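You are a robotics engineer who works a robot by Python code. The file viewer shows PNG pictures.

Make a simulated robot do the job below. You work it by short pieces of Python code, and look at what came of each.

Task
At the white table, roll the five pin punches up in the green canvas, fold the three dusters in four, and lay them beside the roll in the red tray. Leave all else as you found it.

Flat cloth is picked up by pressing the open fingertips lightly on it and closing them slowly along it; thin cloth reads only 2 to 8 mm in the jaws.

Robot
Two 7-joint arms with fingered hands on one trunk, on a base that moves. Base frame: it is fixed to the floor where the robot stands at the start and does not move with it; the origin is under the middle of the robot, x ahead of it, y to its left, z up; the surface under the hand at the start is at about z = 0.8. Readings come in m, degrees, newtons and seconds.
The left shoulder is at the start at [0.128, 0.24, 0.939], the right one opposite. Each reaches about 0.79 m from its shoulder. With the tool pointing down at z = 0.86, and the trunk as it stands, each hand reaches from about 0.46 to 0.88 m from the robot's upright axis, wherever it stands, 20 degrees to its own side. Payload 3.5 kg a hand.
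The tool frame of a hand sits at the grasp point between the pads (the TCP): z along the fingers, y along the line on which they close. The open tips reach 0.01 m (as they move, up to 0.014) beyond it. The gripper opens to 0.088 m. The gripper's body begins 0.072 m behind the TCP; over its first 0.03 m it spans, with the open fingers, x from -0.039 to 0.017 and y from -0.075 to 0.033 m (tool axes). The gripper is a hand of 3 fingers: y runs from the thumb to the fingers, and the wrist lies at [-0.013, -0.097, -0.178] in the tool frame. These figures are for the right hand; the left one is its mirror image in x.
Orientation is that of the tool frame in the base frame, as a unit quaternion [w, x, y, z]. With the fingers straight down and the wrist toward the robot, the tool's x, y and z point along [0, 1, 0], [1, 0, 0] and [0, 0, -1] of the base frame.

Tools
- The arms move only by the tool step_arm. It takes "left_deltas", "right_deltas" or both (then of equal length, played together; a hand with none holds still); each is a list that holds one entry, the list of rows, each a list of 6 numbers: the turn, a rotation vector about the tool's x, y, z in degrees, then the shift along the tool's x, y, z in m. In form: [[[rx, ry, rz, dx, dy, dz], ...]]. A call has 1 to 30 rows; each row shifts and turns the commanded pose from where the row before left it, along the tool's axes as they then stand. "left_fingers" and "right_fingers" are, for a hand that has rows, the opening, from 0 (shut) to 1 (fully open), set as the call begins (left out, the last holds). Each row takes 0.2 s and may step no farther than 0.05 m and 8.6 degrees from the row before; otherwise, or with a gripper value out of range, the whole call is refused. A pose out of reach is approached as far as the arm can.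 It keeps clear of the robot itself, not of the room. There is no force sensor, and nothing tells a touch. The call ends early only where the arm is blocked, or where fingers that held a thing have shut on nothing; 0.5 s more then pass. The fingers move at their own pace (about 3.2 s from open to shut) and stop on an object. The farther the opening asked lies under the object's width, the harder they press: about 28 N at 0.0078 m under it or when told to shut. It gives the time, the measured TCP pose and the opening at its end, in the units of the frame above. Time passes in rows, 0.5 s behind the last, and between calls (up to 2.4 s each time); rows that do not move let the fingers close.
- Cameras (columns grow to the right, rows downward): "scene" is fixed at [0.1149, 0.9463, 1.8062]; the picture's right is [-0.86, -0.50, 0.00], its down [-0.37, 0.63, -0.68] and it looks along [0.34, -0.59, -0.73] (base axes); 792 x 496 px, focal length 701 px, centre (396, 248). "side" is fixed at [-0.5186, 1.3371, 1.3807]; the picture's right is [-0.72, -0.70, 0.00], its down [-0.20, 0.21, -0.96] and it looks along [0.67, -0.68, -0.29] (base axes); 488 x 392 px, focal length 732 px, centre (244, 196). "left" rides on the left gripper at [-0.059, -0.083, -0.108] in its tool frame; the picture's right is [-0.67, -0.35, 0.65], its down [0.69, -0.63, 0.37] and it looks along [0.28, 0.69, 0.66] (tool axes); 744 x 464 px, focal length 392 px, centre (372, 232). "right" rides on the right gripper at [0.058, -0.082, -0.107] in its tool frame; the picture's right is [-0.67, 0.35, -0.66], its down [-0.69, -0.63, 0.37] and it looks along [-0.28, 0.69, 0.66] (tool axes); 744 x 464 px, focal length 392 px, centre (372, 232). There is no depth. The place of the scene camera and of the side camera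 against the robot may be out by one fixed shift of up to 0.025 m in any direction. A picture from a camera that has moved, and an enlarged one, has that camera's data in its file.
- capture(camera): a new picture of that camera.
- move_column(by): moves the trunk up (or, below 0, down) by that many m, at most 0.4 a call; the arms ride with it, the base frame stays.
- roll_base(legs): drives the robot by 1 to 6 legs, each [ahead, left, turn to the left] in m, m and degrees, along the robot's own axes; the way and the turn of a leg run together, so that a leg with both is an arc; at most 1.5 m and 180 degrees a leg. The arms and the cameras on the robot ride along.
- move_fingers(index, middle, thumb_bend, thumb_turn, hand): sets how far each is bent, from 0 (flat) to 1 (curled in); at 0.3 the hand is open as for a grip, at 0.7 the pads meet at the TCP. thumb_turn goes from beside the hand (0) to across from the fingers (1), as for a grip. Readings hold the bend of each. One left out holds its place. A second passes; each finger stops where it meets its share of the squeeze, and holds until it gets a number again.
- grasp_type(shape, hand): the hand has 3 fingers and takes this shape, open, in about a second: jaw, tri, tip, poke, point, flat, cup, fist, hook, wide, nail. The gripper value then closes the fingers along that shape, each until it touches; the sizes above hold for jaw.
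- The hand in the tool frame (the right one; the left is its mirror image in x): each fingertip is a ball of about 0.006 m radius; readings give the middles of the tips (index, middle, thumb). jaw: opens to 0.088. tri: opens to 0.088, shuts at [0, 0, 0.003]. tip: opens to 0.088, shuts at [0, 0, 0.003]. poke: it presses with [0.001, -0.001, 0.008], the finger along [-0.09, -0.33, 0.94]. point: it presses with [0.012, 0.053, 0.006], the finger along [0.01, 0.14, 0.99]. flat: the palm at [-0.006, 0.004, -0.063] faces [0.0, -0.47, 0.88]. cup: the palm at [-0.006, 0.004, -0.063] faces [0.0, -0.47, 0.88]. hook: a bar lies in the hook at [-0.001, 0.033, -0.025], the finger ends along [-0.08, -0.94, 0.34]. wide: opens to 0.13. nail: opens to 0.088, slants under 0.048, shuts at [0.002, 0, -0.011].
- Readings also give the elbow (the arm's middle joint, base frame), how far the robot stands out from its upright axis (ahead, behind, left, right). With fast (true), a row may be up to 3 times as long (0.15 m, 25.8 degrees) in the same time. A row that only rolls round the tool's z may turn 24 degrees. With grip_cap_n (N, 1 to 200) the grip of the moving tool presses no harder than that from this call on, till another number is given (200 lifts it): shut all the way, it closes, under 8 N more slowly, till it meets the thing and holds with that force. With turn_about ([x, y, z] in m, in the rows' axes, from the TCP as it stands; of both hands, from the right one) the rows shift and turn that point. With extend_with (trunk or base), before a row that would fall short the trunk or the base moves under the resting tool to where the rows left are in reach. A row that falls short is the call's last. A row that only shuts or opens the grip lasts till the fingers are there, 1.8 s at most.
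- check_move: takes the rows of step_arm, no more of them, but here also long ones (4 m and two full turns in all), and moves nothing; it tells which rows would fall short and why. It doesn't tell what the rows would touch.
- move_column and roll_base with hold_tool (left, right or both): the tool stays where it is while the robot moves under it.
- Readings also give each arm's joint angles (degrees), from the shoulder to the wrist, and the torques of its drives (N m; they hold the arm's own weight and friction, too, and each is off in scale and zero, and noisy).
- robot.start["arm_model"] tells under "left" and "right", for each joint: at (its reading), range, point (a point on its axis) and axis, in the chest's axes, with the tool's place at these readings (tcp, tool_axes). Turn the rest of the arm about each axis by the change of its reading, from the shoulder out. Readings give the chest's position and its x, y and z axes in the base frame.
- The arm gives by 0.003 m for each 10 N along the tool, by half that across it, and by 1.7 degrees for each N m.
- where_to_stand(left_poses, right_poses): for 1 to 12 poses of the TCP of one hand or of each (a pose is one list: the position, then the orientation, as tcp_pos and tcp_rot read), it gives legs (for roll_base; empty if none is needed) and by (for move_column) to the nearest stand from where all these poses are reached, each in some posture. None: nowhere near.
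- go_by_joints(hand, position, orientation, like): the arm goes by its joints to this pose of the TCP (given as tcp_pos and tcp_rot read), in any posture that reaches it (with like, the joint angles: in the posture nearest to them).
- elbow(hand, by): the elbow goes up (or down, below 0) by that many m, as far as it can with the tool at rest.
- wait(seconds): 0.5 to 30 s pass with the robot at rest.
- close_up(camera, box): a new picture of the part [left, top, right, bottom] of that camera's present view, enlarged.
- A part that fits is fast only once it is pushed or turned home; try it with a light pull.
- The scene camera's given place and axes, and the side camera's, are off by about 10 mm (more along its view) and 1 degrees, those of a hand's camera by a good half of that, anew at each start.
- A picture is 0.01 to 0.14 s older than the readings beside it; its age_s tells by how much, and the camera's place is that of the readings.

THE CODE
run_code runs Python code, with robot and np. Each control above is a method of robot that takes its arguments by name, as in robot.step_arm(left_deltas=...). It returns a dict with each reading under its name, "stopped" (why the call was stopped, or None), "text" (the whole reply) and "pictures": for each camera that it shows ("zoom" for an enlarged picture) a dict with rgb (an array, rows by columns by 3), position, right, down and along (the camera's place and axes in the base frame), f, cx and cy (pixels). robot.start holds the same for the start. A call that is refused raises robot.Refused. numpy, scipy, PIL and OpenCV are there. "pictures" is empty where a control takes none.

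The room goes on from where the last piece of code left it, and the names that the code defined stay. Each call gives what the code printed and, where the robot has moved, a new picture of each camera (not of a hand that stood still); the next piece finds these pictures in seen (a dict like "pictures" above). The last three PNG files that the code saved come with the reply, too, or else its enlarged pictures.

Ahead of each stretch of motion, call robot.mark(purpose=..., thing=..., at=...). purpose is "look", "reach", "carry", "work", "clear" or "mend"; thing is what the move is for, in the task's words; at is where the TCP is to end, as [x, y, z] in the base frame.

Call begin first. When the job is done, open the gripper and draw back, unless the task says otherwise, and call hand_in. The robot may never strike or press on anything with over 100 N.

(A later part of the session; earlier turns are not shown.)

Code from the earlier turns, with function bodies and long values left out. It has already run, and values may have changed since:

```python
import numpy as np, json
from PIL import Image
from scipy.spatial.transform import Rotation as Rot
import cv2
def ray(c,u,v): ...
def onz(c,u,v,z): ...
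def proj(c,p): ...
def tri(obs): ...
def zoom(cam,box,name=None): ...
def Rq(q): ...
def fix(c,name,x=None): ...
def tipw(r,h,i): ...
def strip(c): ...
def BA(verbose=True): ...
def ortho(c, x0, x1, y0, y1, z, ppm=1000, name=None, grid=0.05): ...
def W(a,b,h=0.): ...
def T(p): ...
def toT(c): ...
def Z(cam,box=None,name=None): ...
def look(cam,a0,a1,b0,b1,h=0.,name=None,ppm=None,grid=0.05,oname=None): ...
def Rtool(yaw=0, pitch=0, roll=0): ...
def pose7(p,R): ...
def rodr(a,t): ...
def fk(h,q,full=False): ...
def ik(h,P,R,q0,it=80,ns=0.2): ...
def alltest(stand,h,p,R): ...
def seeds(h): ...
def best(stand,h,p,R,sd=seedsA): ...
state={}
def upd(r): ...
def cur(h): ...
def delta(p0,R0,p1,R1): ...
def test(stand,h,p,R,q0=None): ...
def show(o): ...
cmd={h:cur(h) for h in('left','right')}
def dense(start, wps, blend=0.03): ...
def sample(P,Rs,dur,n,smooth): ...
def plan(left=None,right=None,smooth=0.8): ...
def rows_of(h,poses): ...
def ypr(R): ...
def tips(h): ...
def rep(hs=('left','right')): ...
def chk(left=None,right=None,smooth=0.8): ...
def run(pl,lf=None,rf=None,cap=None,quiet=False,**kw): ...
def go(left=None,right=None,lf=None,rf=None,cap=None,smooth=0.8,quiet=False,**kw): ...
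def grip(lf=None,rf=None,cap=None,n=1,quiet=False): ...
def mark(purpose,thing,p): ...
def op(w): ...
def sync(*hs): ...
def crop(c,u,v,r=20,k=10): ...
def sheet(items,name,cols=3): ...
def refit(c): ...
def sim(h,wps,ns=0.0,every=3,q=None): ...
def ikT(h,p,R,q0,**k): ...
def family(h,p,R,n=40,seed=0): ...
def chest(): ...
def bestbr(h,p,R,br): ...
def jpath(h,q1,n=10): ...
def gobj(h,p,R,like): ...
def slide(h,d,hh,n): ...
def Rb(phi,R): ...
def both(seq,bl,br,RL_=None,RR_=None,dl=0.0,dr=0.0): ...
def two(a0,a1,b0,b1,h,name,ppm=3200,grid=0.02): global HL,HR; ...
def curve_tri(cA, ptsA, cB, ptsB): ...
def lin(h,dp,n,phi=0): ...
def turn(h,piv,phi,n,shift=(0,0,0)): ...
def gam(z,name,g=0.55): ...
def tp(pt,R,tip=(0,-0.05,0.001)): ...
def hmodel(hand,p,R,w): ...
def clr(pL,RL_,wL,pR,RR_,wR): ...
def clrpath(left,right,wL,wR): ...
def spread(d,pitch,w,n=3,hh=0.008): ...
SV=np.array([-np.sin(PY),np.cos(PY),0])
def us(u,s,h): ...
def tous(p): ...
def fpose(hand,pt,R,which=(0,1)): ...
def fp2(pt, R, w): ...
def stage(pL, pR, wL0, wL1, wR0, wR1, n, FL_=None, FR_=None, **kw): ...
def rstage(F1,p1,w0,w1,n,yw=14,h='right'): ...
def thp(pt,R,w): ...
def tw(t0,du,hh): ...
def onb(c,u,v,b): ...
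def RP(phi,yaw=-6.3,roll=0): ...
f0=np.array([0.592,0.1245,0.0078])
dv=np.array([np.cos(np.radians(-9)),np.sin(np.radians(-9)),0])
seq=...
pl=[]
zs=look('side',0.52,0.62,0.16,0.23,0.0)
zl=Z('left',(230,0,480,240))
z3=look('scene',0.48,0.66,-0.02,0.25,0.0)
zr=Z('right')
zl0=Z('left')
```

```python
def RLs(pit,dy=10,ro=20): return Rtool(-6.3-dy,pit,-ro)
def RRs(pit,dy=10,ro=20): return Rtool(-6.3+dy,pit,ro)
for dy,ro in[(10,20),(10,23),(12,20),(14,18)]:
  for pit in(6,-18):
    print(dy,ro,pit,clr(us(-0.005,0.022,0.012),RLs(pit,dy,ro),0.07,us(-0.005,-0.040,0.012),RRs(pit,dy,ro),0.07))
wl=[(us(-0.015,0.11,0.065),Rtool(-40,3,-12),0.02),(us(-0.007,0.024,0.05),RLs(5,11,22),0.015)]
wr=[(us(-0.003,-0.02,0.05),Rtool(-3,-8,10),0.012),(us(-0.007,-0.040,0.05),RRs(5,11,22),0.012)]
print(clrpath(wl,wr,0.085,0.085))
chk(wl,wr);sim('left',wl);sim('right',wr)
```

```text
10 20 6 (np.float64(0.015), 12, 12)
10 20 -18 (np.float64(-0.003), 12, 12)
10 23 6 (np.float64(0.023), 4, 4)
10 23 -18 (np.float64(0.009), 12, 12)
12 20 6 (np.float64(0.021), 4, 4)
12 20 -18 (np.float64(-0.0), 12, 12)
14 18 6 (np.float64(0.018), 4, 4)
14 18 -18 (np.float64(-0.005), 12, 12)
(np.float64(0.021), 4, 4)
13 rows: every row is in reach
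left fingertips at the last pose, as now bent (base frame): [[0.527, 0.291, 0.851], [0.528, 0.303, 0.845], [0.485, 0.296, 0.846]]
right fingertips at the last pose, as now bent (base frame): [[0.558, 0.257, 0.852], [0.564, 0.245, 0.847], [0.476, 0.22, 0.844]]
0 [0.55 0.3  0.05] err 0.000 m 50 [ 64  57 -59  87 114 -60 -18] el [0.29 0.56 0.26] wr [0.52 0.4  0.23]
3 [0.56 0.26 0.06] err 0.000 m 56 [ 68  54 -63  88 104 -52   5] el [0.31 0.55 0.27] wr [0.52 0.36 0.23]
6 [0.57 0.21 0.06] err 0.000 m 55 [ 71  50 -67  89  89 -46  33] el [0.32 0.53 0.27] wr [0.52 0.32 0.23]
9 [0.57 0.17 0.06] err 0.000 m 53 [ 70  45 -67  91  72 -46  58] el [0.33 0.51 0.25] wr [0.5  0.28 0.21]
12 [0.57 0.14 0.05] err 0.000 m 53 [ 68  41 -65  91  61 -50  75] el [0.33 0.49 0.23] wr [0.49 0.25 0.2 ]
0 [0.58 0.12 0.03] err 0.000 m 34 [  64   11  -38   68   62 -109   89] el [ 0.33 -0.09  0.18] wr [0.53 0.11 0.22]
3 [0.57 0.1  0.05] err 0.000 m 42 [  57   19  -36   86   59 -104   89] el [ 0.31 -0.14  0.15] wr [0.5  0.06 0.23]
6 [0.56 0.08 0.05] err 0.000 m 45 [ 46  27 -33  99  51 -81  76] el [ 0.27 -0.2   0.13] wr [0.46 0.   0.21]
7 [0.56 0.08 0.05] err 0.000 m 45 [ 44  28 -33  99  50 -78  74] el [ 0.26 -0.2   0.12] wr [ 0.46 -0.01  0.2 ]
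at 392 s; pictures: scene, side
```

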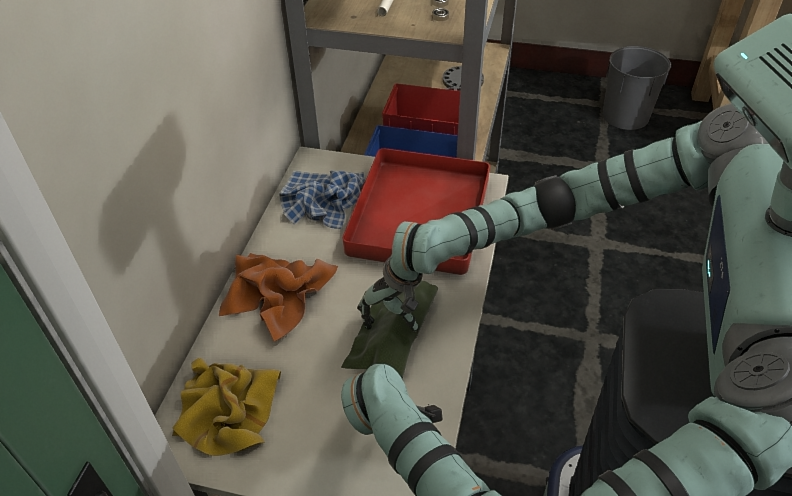

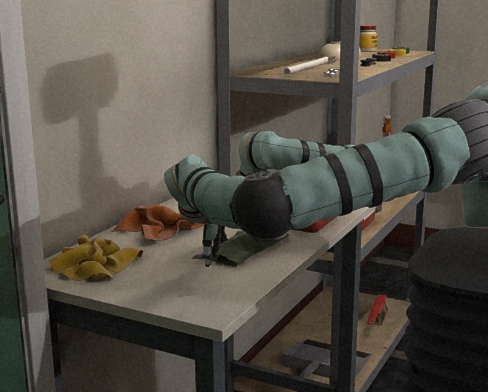

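```python
def Rs(phi,R): return Rot.from_rotvec(np.radians(phi)*SV).as_matrix()@R
RL2=Rtool(-6.3-11,0,-22);RR2=Rtool(-6.3+11,0,22)
pr=cmd['right'][0]
wl=[(us(-0.015,0.12,0.062),Rtool(-42,2,-10),0.02),(us(-0.007,0.024,0.05),Rs(-4,RL2),0.015)]
wr=[((pr[0]+0.002,pr[1]-0.012,0.046),Rtool(-4,-10,6),0.008),(us(-0.007,-0.040,0.05),Rs(-4,RR2),0.012)]
print(clrpath(wl,wr,0.085,0.085))
mark('reach','green canvas roll',us(-0.007,-0.040,0.05))
go(wl,wr,lf=op(0.083),rf=op(0.083),cap=12)
zs=look('side',0.52,0.63,0.16,0.23,0.0);gam(zs,'z2.png',0.42)
two(0.50,0.66,-0.02,0.25,0.012,'o1.png',3200)
```

```text
(np.float64(0.021), 4, 4)
left p [0.5694 0.1437 0.0506] ypr [-17.4   3.9 -21.2] off [-0.3 -1.   0.6] w 0.0813 el [0.33 0.49 0.23] q [ 68  40 -64  92  62 -53  75]
    tips [[0.6109, 0.1242, 0.0518], [0.6176, 0.1358, 0.047], [0.5235, 0.1571, 0.0459]] bend [0.33, 0.32, 0.34, 0.98]
right p [0.5625 0.0805 0.0501] ypr [ 4.6  3.6 21.2] off [-0.2 -0.5  0.1] w 0.0809 el [ 0.27 -0.2   0.13] q [ 45  28 -33 100  52 -81  75]
    tips [[0.6079, 0.0907, 0.0515], [0.6111, 0.077, 0.0475], [0.5153, 0.0772, 0.0449]] bend [0.33, 0.32, 0.34, 0.98]
at 396 s; pictures: scene, right, left, side, z2.png, o1.png
```

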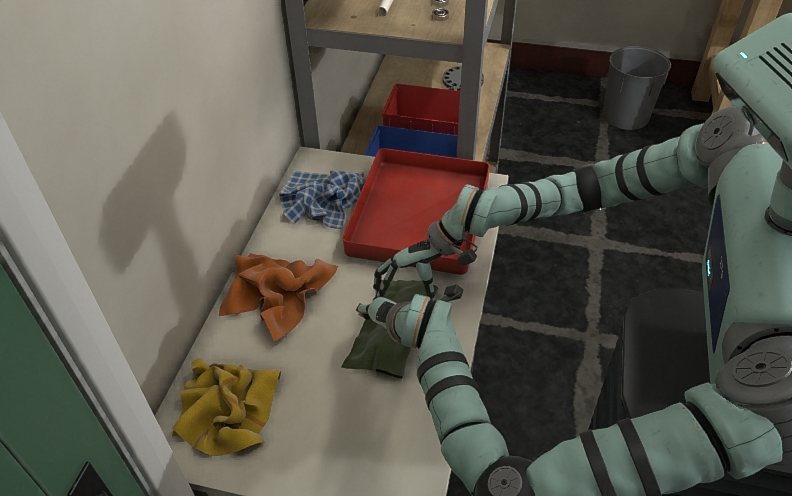

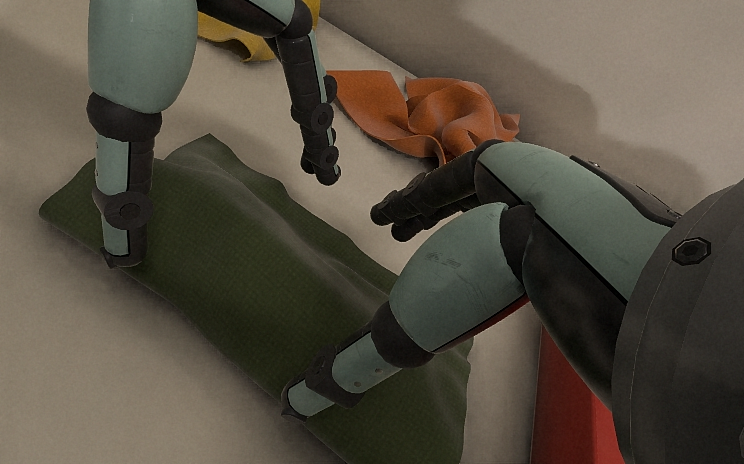

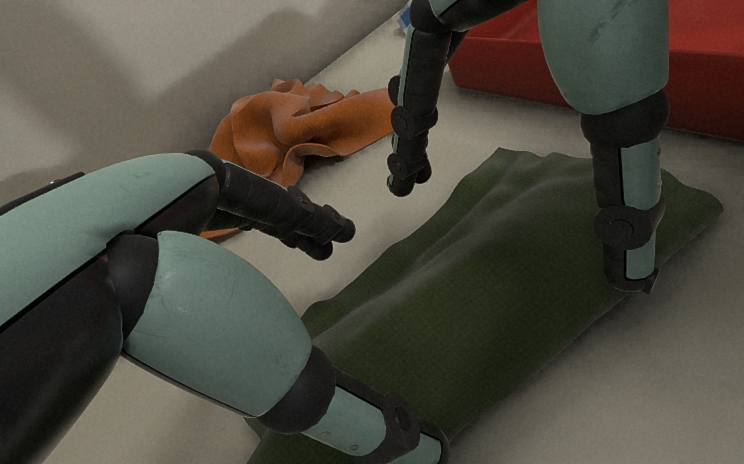

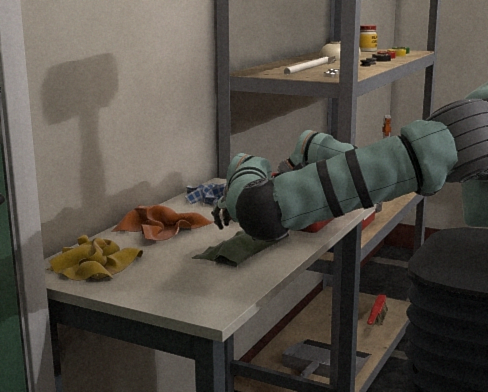

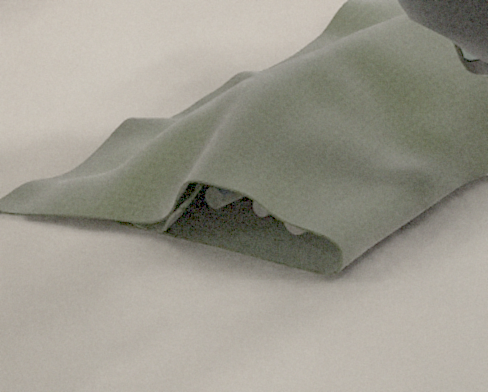

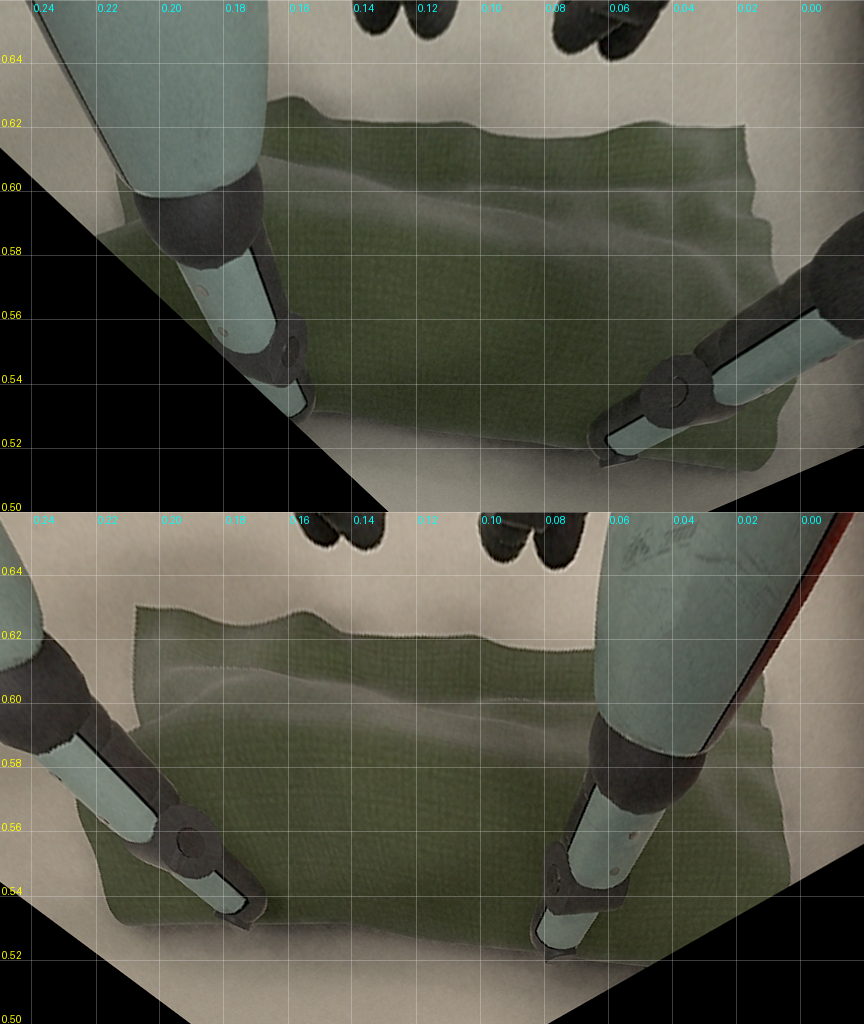

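```python
def orthoraw(c,x0,x1,y0,y1,z,ppm):
    H=int(round((x1-x0)*ppm));Wd=int(round((y1-y0)*ppm))
    X=x1-(np.arange(H)+.5)/ppm;Y=y1-(np.arange(Wd)+.5)/ppm
    XX,YY=np.meshgrid(X,Y,indexing='ij');Q=np.stack([XX,YY,np.full_like(XX,z)],-1)-c['position']
    zz=Q@c['along'];u=c['cx']+c['f']*(Q@c['right'])/zz-.5;v=c['cy']+c['f']*(Q@c['down'])/zz-.5
    g=c['rgb'].astype('f4').mean(2)
    return cv2.remap(g,u.astype('f4'),v.astype('f4'),cv2.INTER_LINEAR,borderValue=0)
def sweep(cA,cB,a0,a1,b0,b1,hs,ppm=3000,win=(31,11),s1=1.0,s2=6):
    out=[]
    for h in hs:
        A=np.log(orthoraw(cA,a0,a1,b0,b1,h,ppm)+3);B=np.log(orthoraw(cB,a0,a1,b0,b1,h,ppm)+3)
        A=cv2.GaussianBlur(A,(0,0),s1)-cv2.GaussianBlur(A,(0,0),s2);B=cv2.GaussianBlur(B,(0,0),s1)-cv2.GaussianBlur(B,(0,0),s2)
        f=lambda x:cv2.blur(x,win)
        out.append(f(A*B)/np.sqrt(f(A*A)*f(B*B)+1e-10))
    return np.array(out)
def avgz(cam,a0,a1,b0,b1,n=4):
    zs_=[look(cam,a0,a1,b0,b1,0.005) for i in range(n)];z=dict(zs_[0]);z['rgb']=np.mean([q['rgb'] for q in zs_],0);return z
cA=avgz('left',0.52,0.63,0.085,0.15);cB=avgz('right',0.52,0.63,0.085,0.15)
hs=np.arange(-0.002,0.04,0.0005)
V=sweep(cA,cB,0.515,0.635,0.085,0.15,hs,win=(41,7))
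ims=[]
for b in(0.14,0.125,0.11,0.095):
    j=int((0.15-b)*3000);S=V[::-1,::-1,j]
    im=cv2.resize((np.clip(S,0,1)*255).astype('u1'),(960,336),interpolation=cv2.INTER_LINEAR);im=np.dstack([im]*3).copy()
    for a in np.arange(0.52,0.635,0.01):
        x=int((a-0.515)*8000);cv2.line(im,(x,326),(x,336),(255,255,0));cv2.putText(im,'%.2f'%a,(x-14,322),0,0.35,(255,255,0))
    for h in(0,0.01,0.02,0.03):
        y=int((0.04-h)*8000);cv2.line(im,(0,y),(960,y),(0,120,255))
    ims.append(im)
Image.fromarray(np.vstack(ims)).save('o1.png')
```

```text
at 396 s; pictures: o1.png
```

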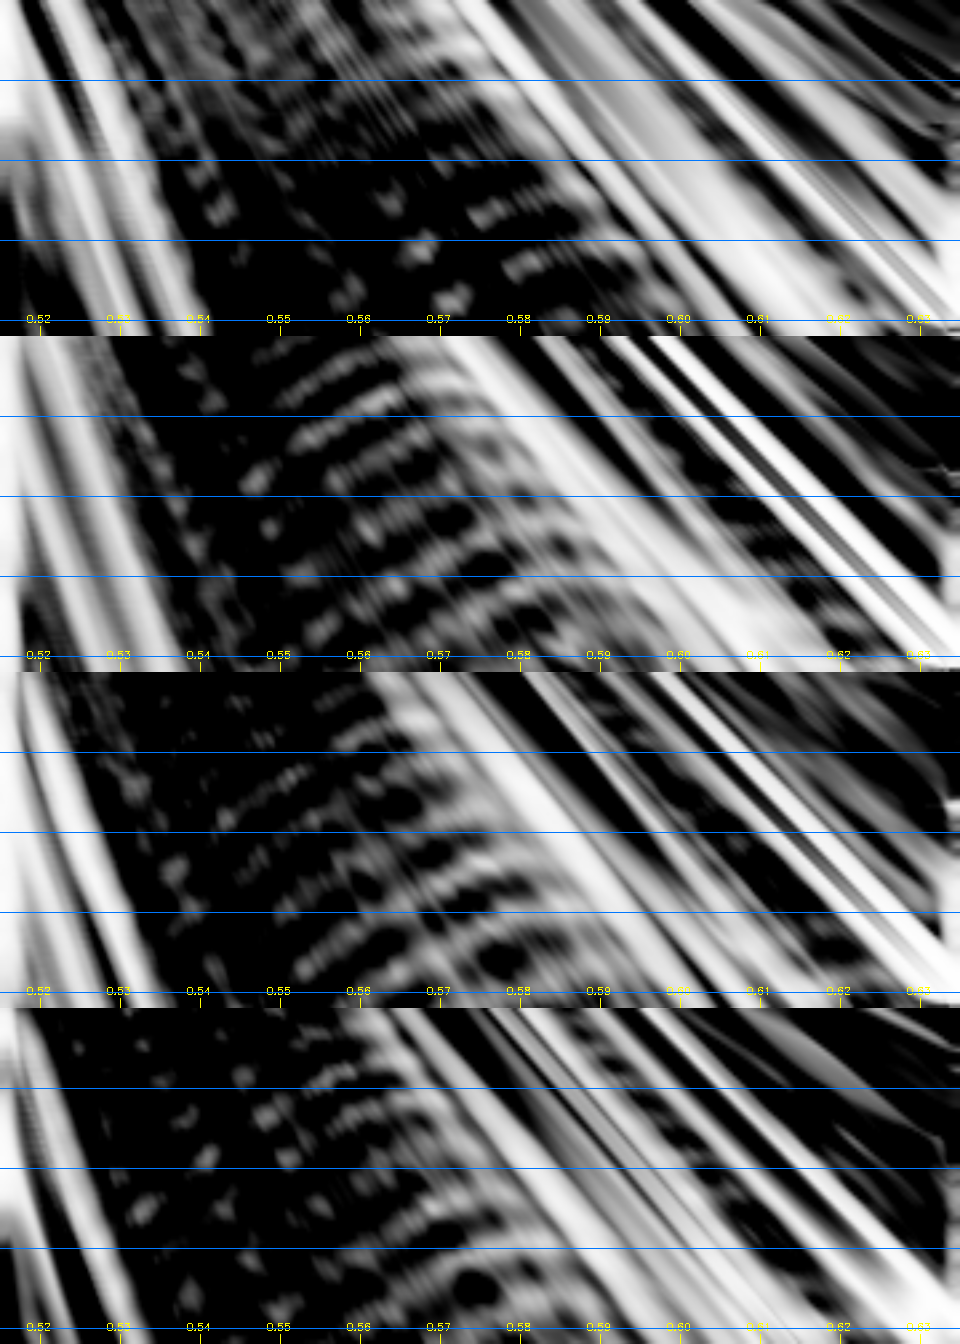

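```python
FL=np.array([0.6115,0.131,0.0145]);FR=np.array([0.6075,0.083,0.0142])
def pair(phi,w,dL=(0,0,0),dR=None):
    dR=dL if dR is None else dR
    a,b=Rs(phi,RL2),Rs(phi,RR2)
    return (np.array(fp2(FL+dL,a,w)),a),(np.array(fp2(FR+dR,b,w)),b)
L_,R_=pair(-5.5,0.081)
print(clr(*L_,0.081,*R_,0.081))
for h,(p,R) in(('left',L_),('right',R_)): print(h,np.round([p+R@np.array(t) for t in state[h+'_fingertips']],4).tolist())
mark('reach','green canvas roll',R_[0])
go([(L_[0],L_[1],0.007)],[(R_[0],R_[1],0.007)])
zs=look('side',0.52,0.63,0.16,0.23,0.0);gam(zs,'z2.png',0.42)
```

```text
(np.float64(0.026), 4, 4)
left [[0.6093, 0.1264, 0.0155], [0.6161, 0.138, 0.0108], [0.5221, 0.1592, 0.0073]]
right [[0.607, 0.0883, 0.0156], [0.6103, 0.0747, 0.0118], [0.5147, 0.0747, 0.0061]]
left p [0.5673 0.1455 0.0139] ypr [-17.4   5.3 -21. ] off [-0.5 -0.3  0.8] w 0.0813 el [0.32 0.49 0.21] q [ 64  39 -66  90  55 -48  74]
    tips [[0.6088, 0.126, 0.0162], [0.6156, 0.1375, 0.0115], [0.5216, 0.159, 0.0081]] bend [0.33, 0.32, 0.34, 0.98]
right p [0.562  0.0777 0.0126] ypr [ 4.7  5.3 21. ] off [ 0.3 -0.4 -0.2] w 0.0809 el [ 0.25 -0.2   0.11] q [ 41  27 -34  97  45 -72  71]
    tips [[0.6073, 0.088, 0.0153], [0.6106, 0.0743, 0.0115], [0.515, 0.0744, 0.0059]] bend [0.33, 0.32, 0.34, 0.98]
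at 397 s; pictures: scene, right, left, side, z2.png
```

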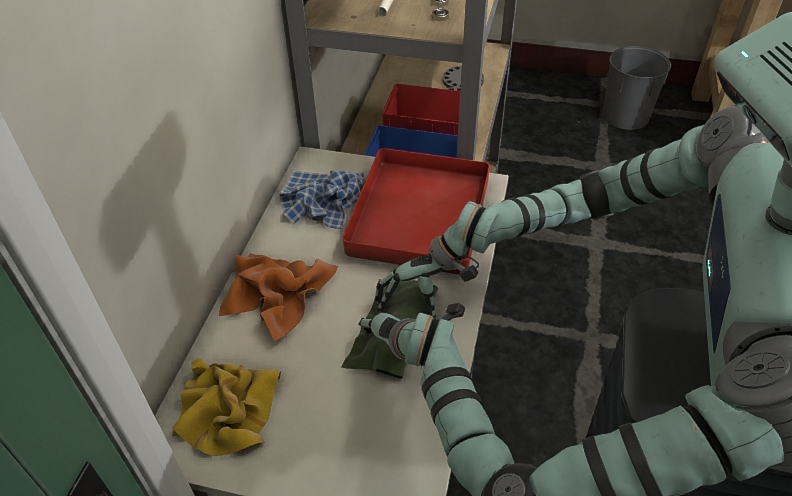

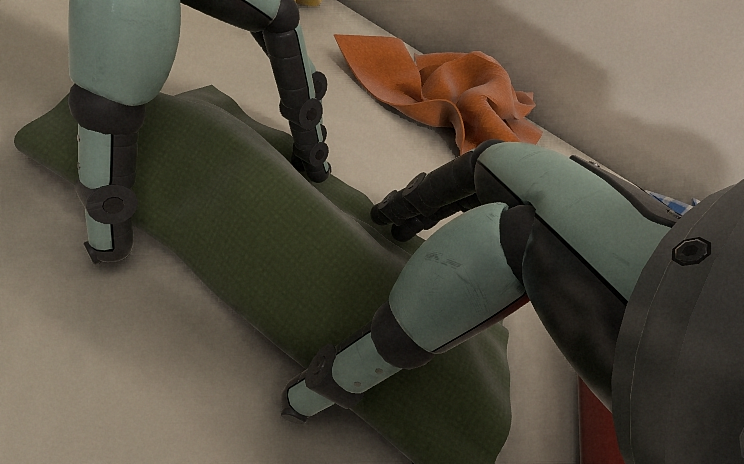

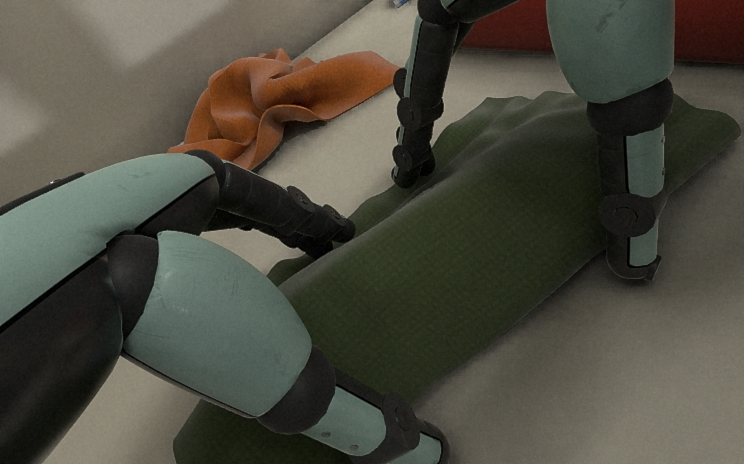

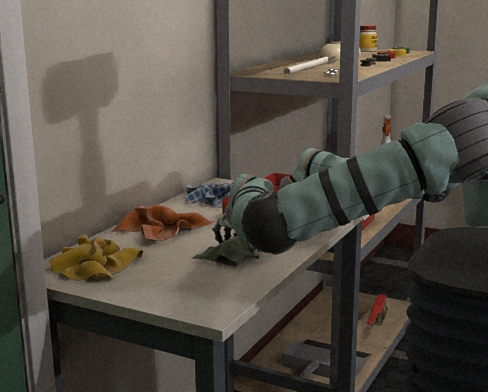

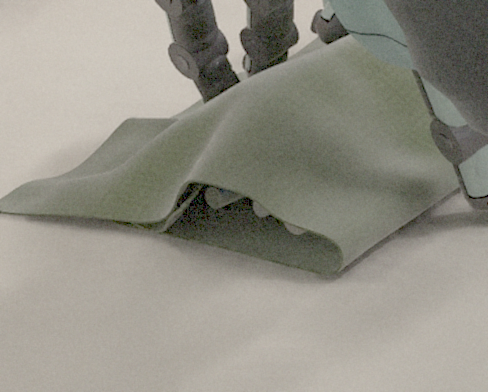

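```python
FL=np.array([0.6110,0.131,0.0138]);FR=np.array([0.6065,0.083,0.0146])
seq=[(0.0755,-5.5),(0.070,-5.5),(0.0645,-5.5),(0.059,-5.5),(0.0535,-5.3),(0.050,-5),(0.050,-5)]
pp=[pair(ph,w) for w,ph in seq]
mark('work','green canvas roll',pp[-1][1][0])
run({'left':[x[0] for x in pp],'right':[x[1] for x in pp]},lf=op(0.050),rf=op(0.050),cap=12)
zs=look('side',0.52,0.63,0.16,0.23,0.0);gam(zs,'z2.png',0.42)
two(0.50,0.66,-0.02,0.25,0.012,'o1.png',3200)
```

```text
left p [0.5814 0.1408 0.0156] ypr [-17.3   4.8 -21.3] off [-0.7 -0.4  1.4] w 0.0517 el [0.33 0.48 0.22] q [ 66  37 -66  85  58 -46  71]
    tips [[0.6099, 0.126, 0.0166], [0.6138, 0.1401, 0.0123], [0.5485, 0.1497, 0.0113]] bend [0.47, 0.47, 0.46, 0.99]
right p [0.5762 0.0795 0.0158] ypr [ 4.7  4.8 21. ] off [0.1 0.2 0.8] w 0.0528 el [ 0.26 -0.2   0.12] q [ 43  26 -34  93  46 -72  70]
    tips [[0.6074, 0.0882, 0.0177], [0.6098, 0.0753, 0.0124], [0.5433, 0.0776, 0.0092]] bend [0.46, 0.45, 0.46, 1.0]
at 399 s; pictures: scene, right, left, side, z2.png, o1.png
```

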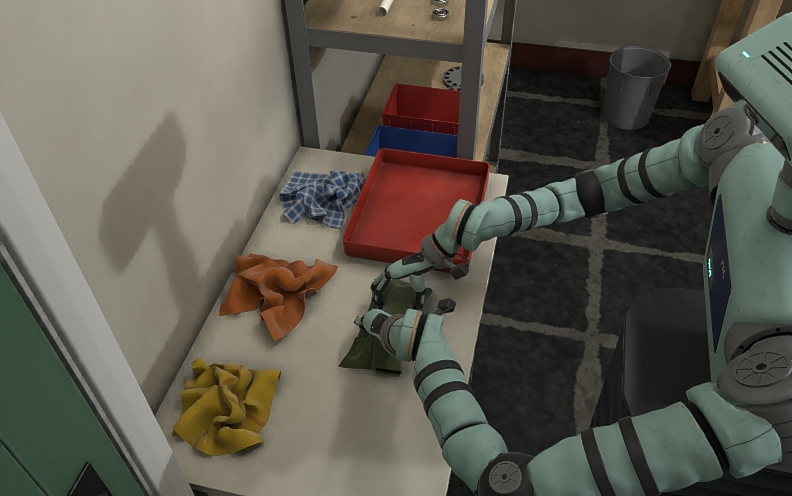

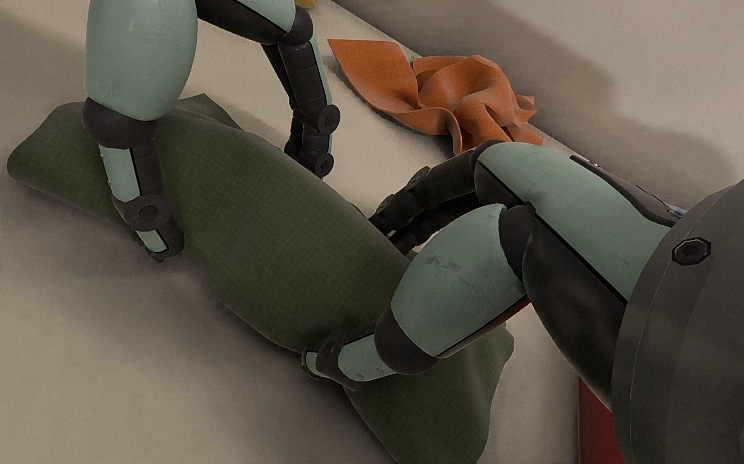

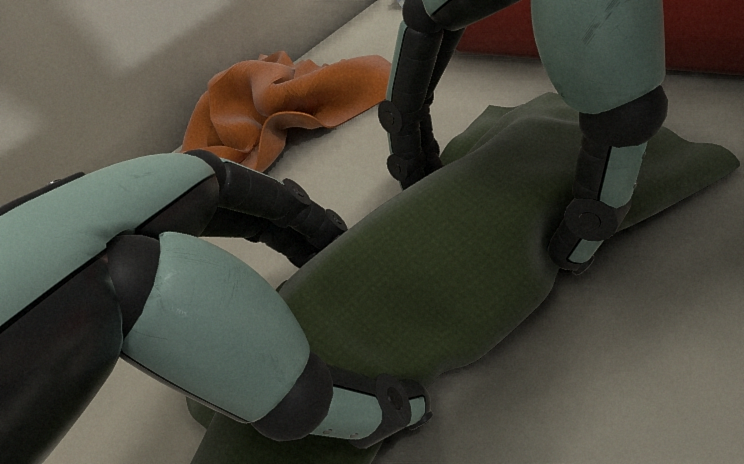

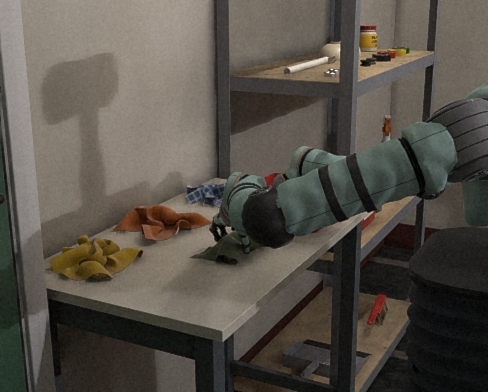

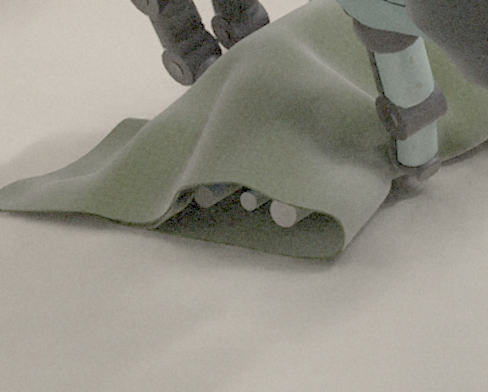

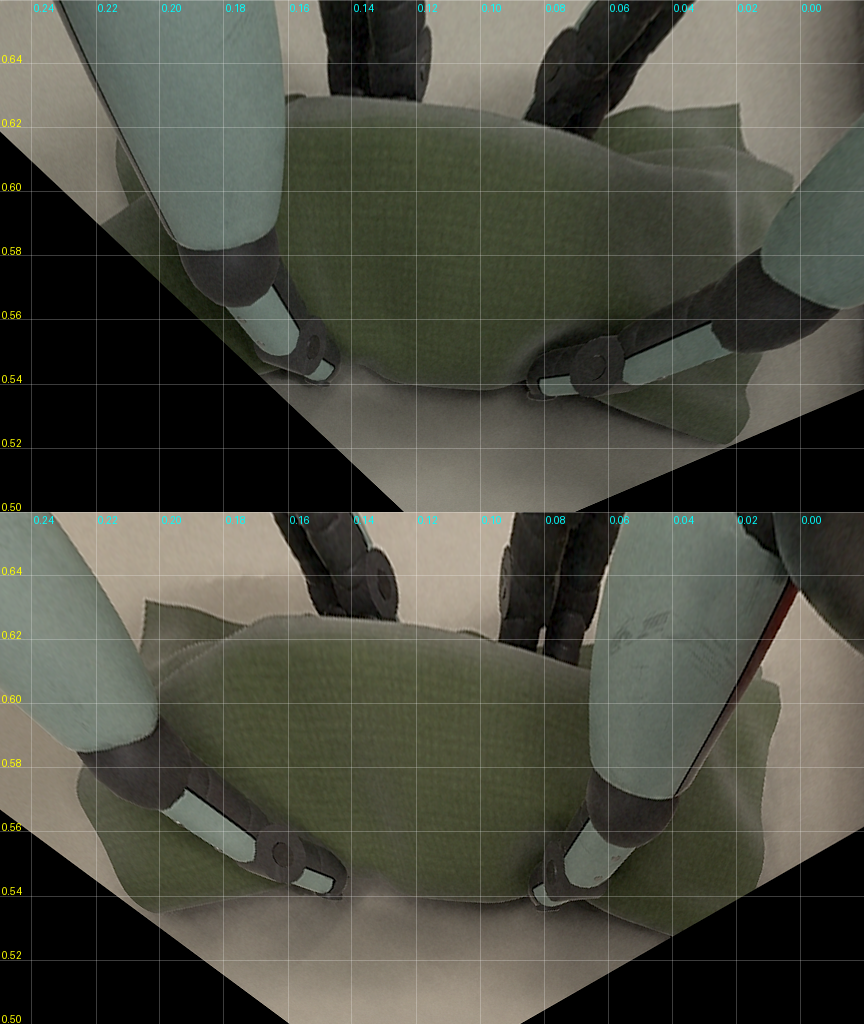

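```python
print(onb(zs,283,213,0.205),onb(zs,248,200,0.198),onb(zs,205,196,0.194),onb(zs,345,245,0.21))
```

```text
[0.5589 0.205  0.0108] [0.5735 0.198  0.0094] [0.5891 0.194  0.0063] [0.5376 0.21   0.0074]
at 399 s; pictures: none, as the robot has not moved
```

```python
seq=[(0.050,-3),(0.049,0),(0.047,3),(0.045,6),(0.043,8),(0.041,9),(0.041,9)]
pp=[pair(ph,w,(0,0,-0.0005)) for w,ph in seq]
mark('work','green canvas roll',pp[-1][1][0])
run({'left':[x[0] for x in pp],'right':[x[1] for x in pp]},lf=op(0.039),rf=op(0.041),cap=12)
zs=look('side',0.52,0.63,0.16,0.23,0.005);gam(zs,'z2.png',0.42)
two(0.50,0.66,-0.02,0.25,0.012,'o1.png',3200)
```

```text
left p [0.587  0.1397 0.0233] ypr [-17.2  -8.9 -23.7] off [-0.3 -0.1  3.1] w 0.0433 el [0.35 0.45 0.24] q [ 73  34 -68  73  86 -54  60]
    tips [[0.6088, 0.1267, 0.0188], [0.6135, 0.1394, 0.0125], [0.5572, 0.1475, 0.0263]] bend [0.52, 0.51, 0.51, 1.0]
right p [0.581  0.0797 0.023 ] ypr [ 4.7 -9.  24. ] off [-0.5  0.1  2. ] w 0.0471 el [ 0.29 -0.18  0.14] q [ 51  26 -32  84  65 -82  70]
    tips [[0.6074, 0.0872, 0.0181], [0.6127, 0.075, 0.0121], [0.5506, 0.0787, 0.0264]] bend [0.5, 0.47, 0.49, 0.99]
at 401 s; pictures: scene, right, left, side, z2.png, o1.png
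```

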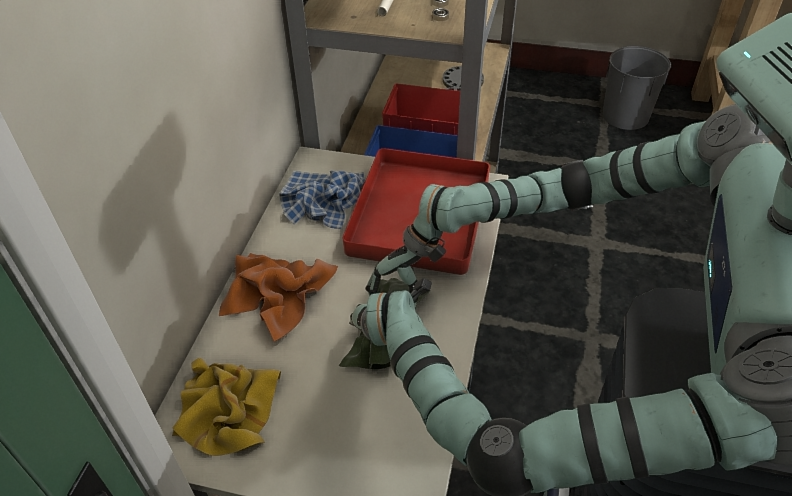

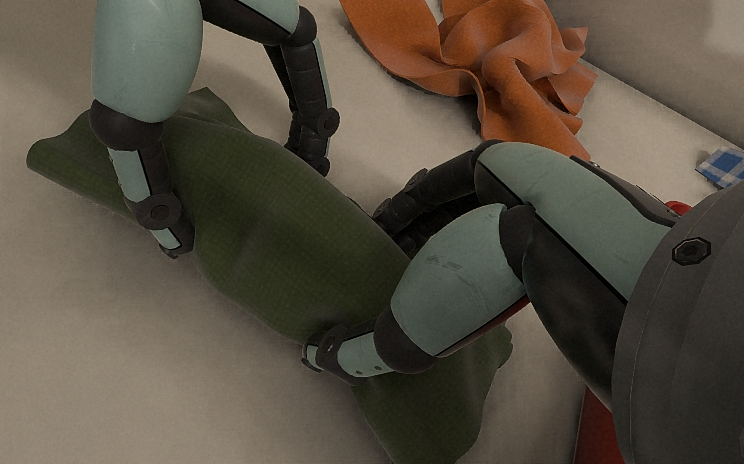

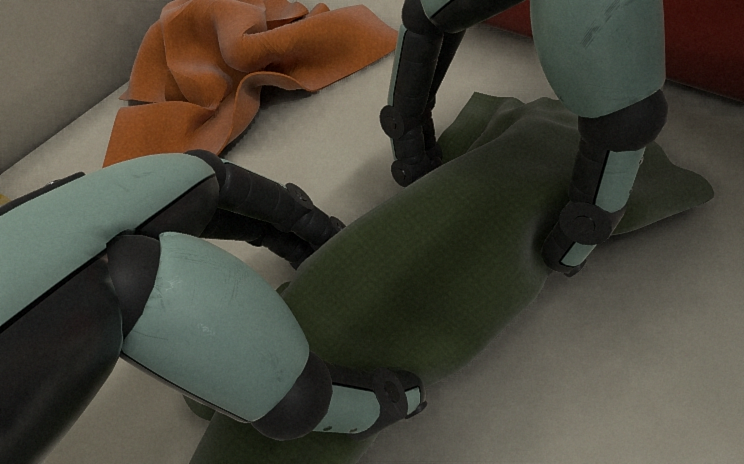

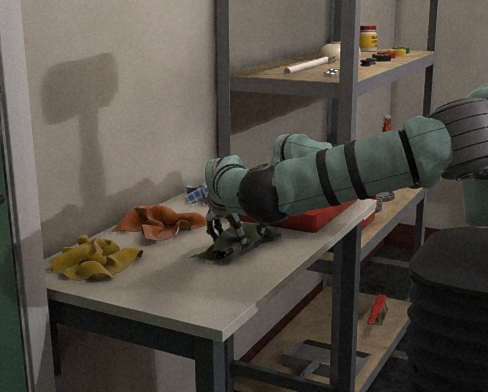

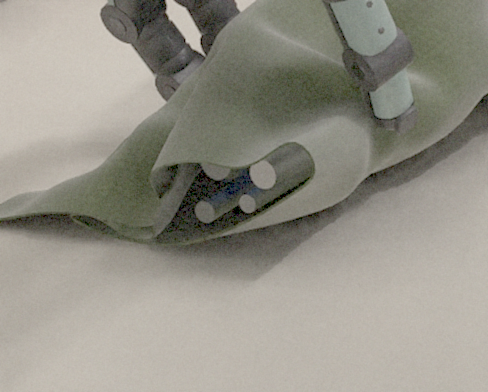

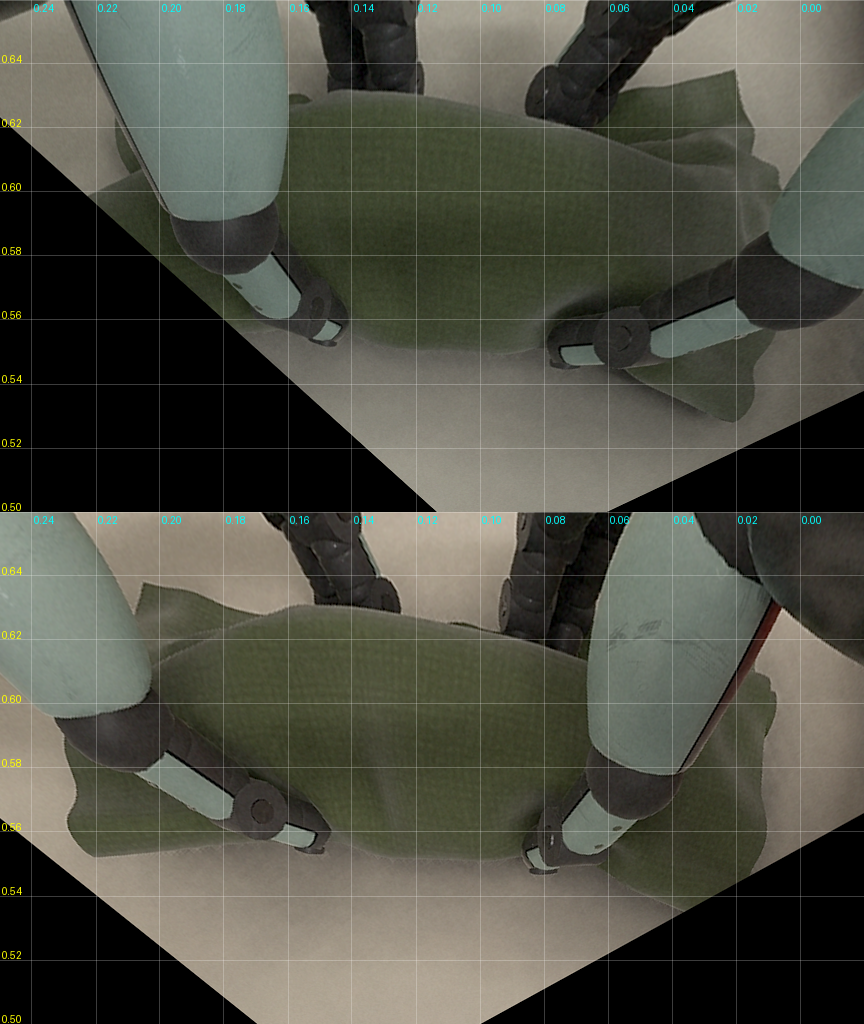

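```python
print(onb(zs,262,175,0.205),onb(zs,247,203,0.198),onb(zs,205,211,0.198),onb(zs,216,169,0.198),onb(zs,216,169,0.19))
z3=look('scene',0.50,0.66,-0.02,0.25,0.0);gam(z3,'z3.png',0.55)
zs2=look('side',0.50,0.66,0.0,0.23,0.005);gam(zs2,'z2.png',0.5)
```

```text
[0.5651 0.205  0.0248] [0.5738 0.198  0.0129] [0.5868 0.198  0.0083] [0.5832 0.198  0.0209] [0.5878 0.19   0.0173]
at 401 s; pictures: z3.png, z2.png
```

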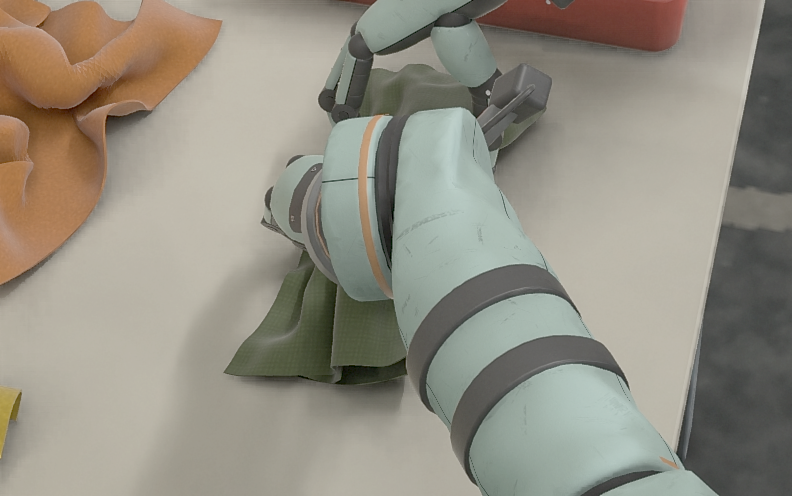

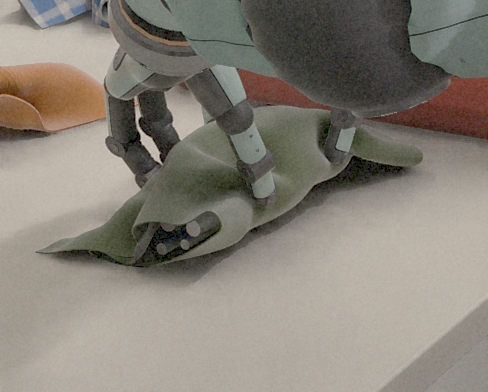

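```python
def pair2(phi,wl,wr,dL,dR):
    a,b=Rs(phi,RL2),Rs(phi,RR2)
    return (np.array(fp2(FL+dL,a,wl)),a),(np.array(fp2(FR+dR,b,wr)),b)
pp=[pair2(8,0.045,0.049,(0.003,0,-0.0005),(0.005,0,-0.001)),pair2(7,0.048,0.052,(0.0055,0,-0.001),(0.009,0,-0.0018)),pair2(7,0.048,0.052,(0.0055,0,-0.001),(0.009,0,-0.0018))]
try: run({'left':[x[0] for x in pp],'right':[x[1] for x in pp]},lf=op(0.048),rf=op(0.052),cap=12)
except RuntimeError as e: print(e)
zs=look('side',0.52,0.63,0.16,0.23,0.005);gam(zs,'z2.png',0.42)
```

```text
left p [0.5891 0.1397 0.0202] ypr [-17.3  -7.  -23.5] off [-0.2 -1.2  1. ] w 0.0479 el [0.35 0.45 0.24] q [ 72  34 -68  74  82 -53  61]
    tips [[0.6162, 0.1254, 0.0159], [0.6199, 0.1385, 0.0096], [0.5595, 0.1471, 0.0224]] bend [0.48, 0.48, 0.49, 0.99]
right p [0.5851 0.0788 0.02  ] ypr [ 4.7 -7.  23.3] off [ 0.3 -0.4  0.5] w 0.0517 el [ 0.29 -0.18  0.14] q [ 50  26 -33  84  63 -80  70]
    tips [[0.615, 0.0872, 0.0149], [0.6172, 0.0741, 0.0103], [0.5524, 0.077, 0.0207]] bend [0.46, 0.46, 0.47, 1.0]
at 402 s; pictures: scene, right, left, side, z2.png
```

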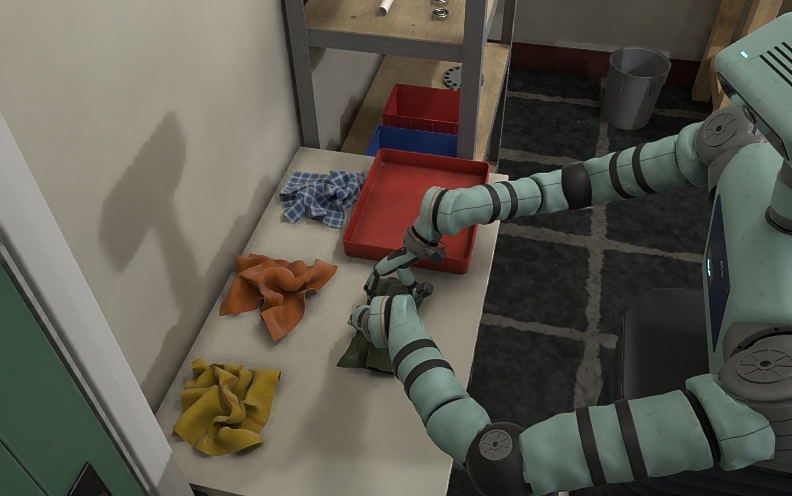

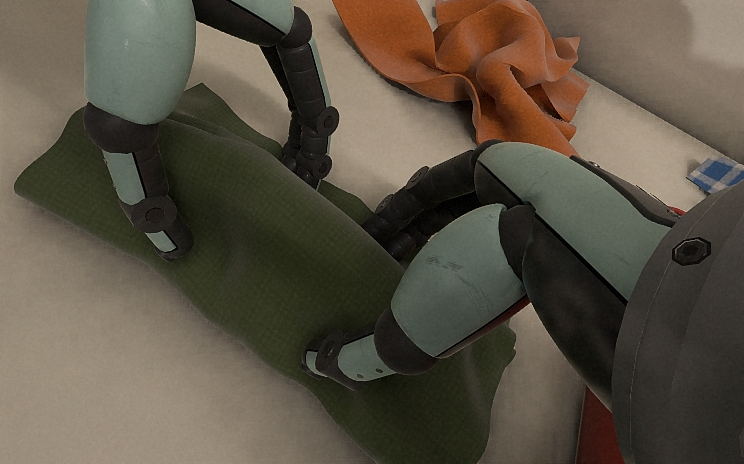

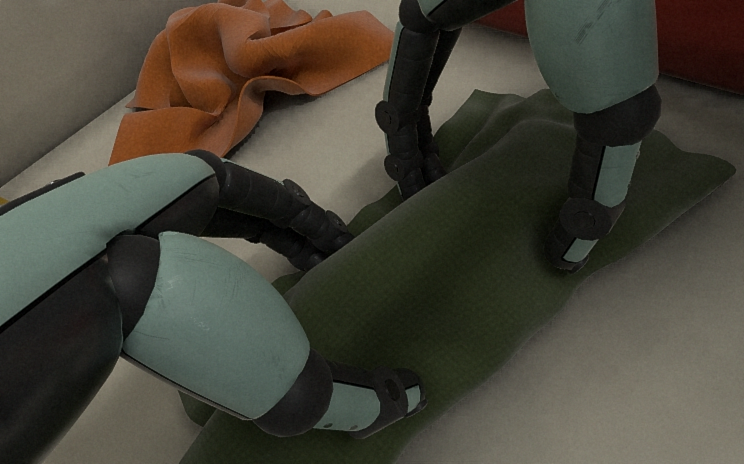

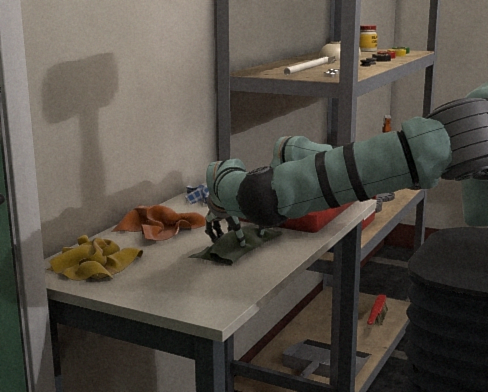

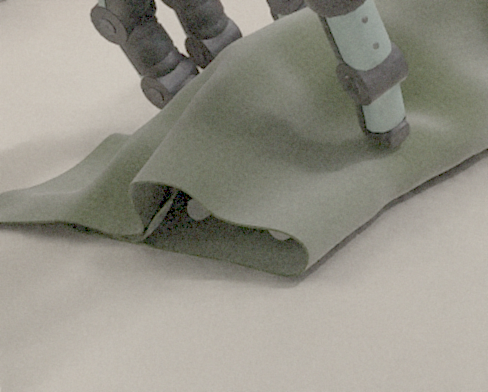

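```python
pp=[]
for k,(w,ph) in enumerate([(0.050,12),(0.054,13),(0.0595,12.5),(0.065,12),(0.0705,11.5),(0.076,11),(0.080,10.5),(0.080,10.5)]):
    d=max(0,w-0.050)
    pp.append(pair2(ph,w-0.002,w+0.002,(0.0055+d,0,-0.0033),(0.009+d,0,-0.0050)))
mark('work','green canvas tail',pp[-1][1][0])
try:
    run({'left':[x[0] for x in pp[:1]],'right':[x[1] for x in pp[:1]]},quiet=True)
    run({'left':[x[0] for x in pp[1:]],'right':[x[1] for x in pp[1:]]},lf=op(0.078),rf=op(0.082),cap=12)
except RuntimeError as e: print(e)
zs=look('side',0.53,0.66,0.16,0.23,0.005);gam(zs,'z2.png',0.42)
two(0.52,0.68,-0.02,0.25,0.008,'o1.png',3200)
```

```text
left p [0.6056 0.1444 0.0224] ypr [-17.6 -10.6 -23.9] off [-0.  -0.9  1.1] w 0.0794 el [0.35 0.43 0.24] q [ 74  31 -66  66  92 -56  53]
    tips [[0.646, 0.125, 0.0134], [0.6505, 0.1376, 0.0071], [0.5614, 0.1572, 0.0276]] bend [0.35, 0.33, 0.33, 0.98]
right p [0.6017 0.0779 0.0215] ypr [  4.9 -10.   24.4] off [1.2 0.1 0.7] w 0.0802 el [ 0.3  -0.17  0.15] q [ 54  24 -32  77  67 -80  66]
    tips [[0.6473, 0.0885, 0.0132], [0.6488, 0.0745, 0.0065], [0.5537, 0.0739, 0.0278]] bend [0.32, 0.31, 0.35, 0.98]
at 405 s; pictures: scene, right, left, side, z2.png, o1.png
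```

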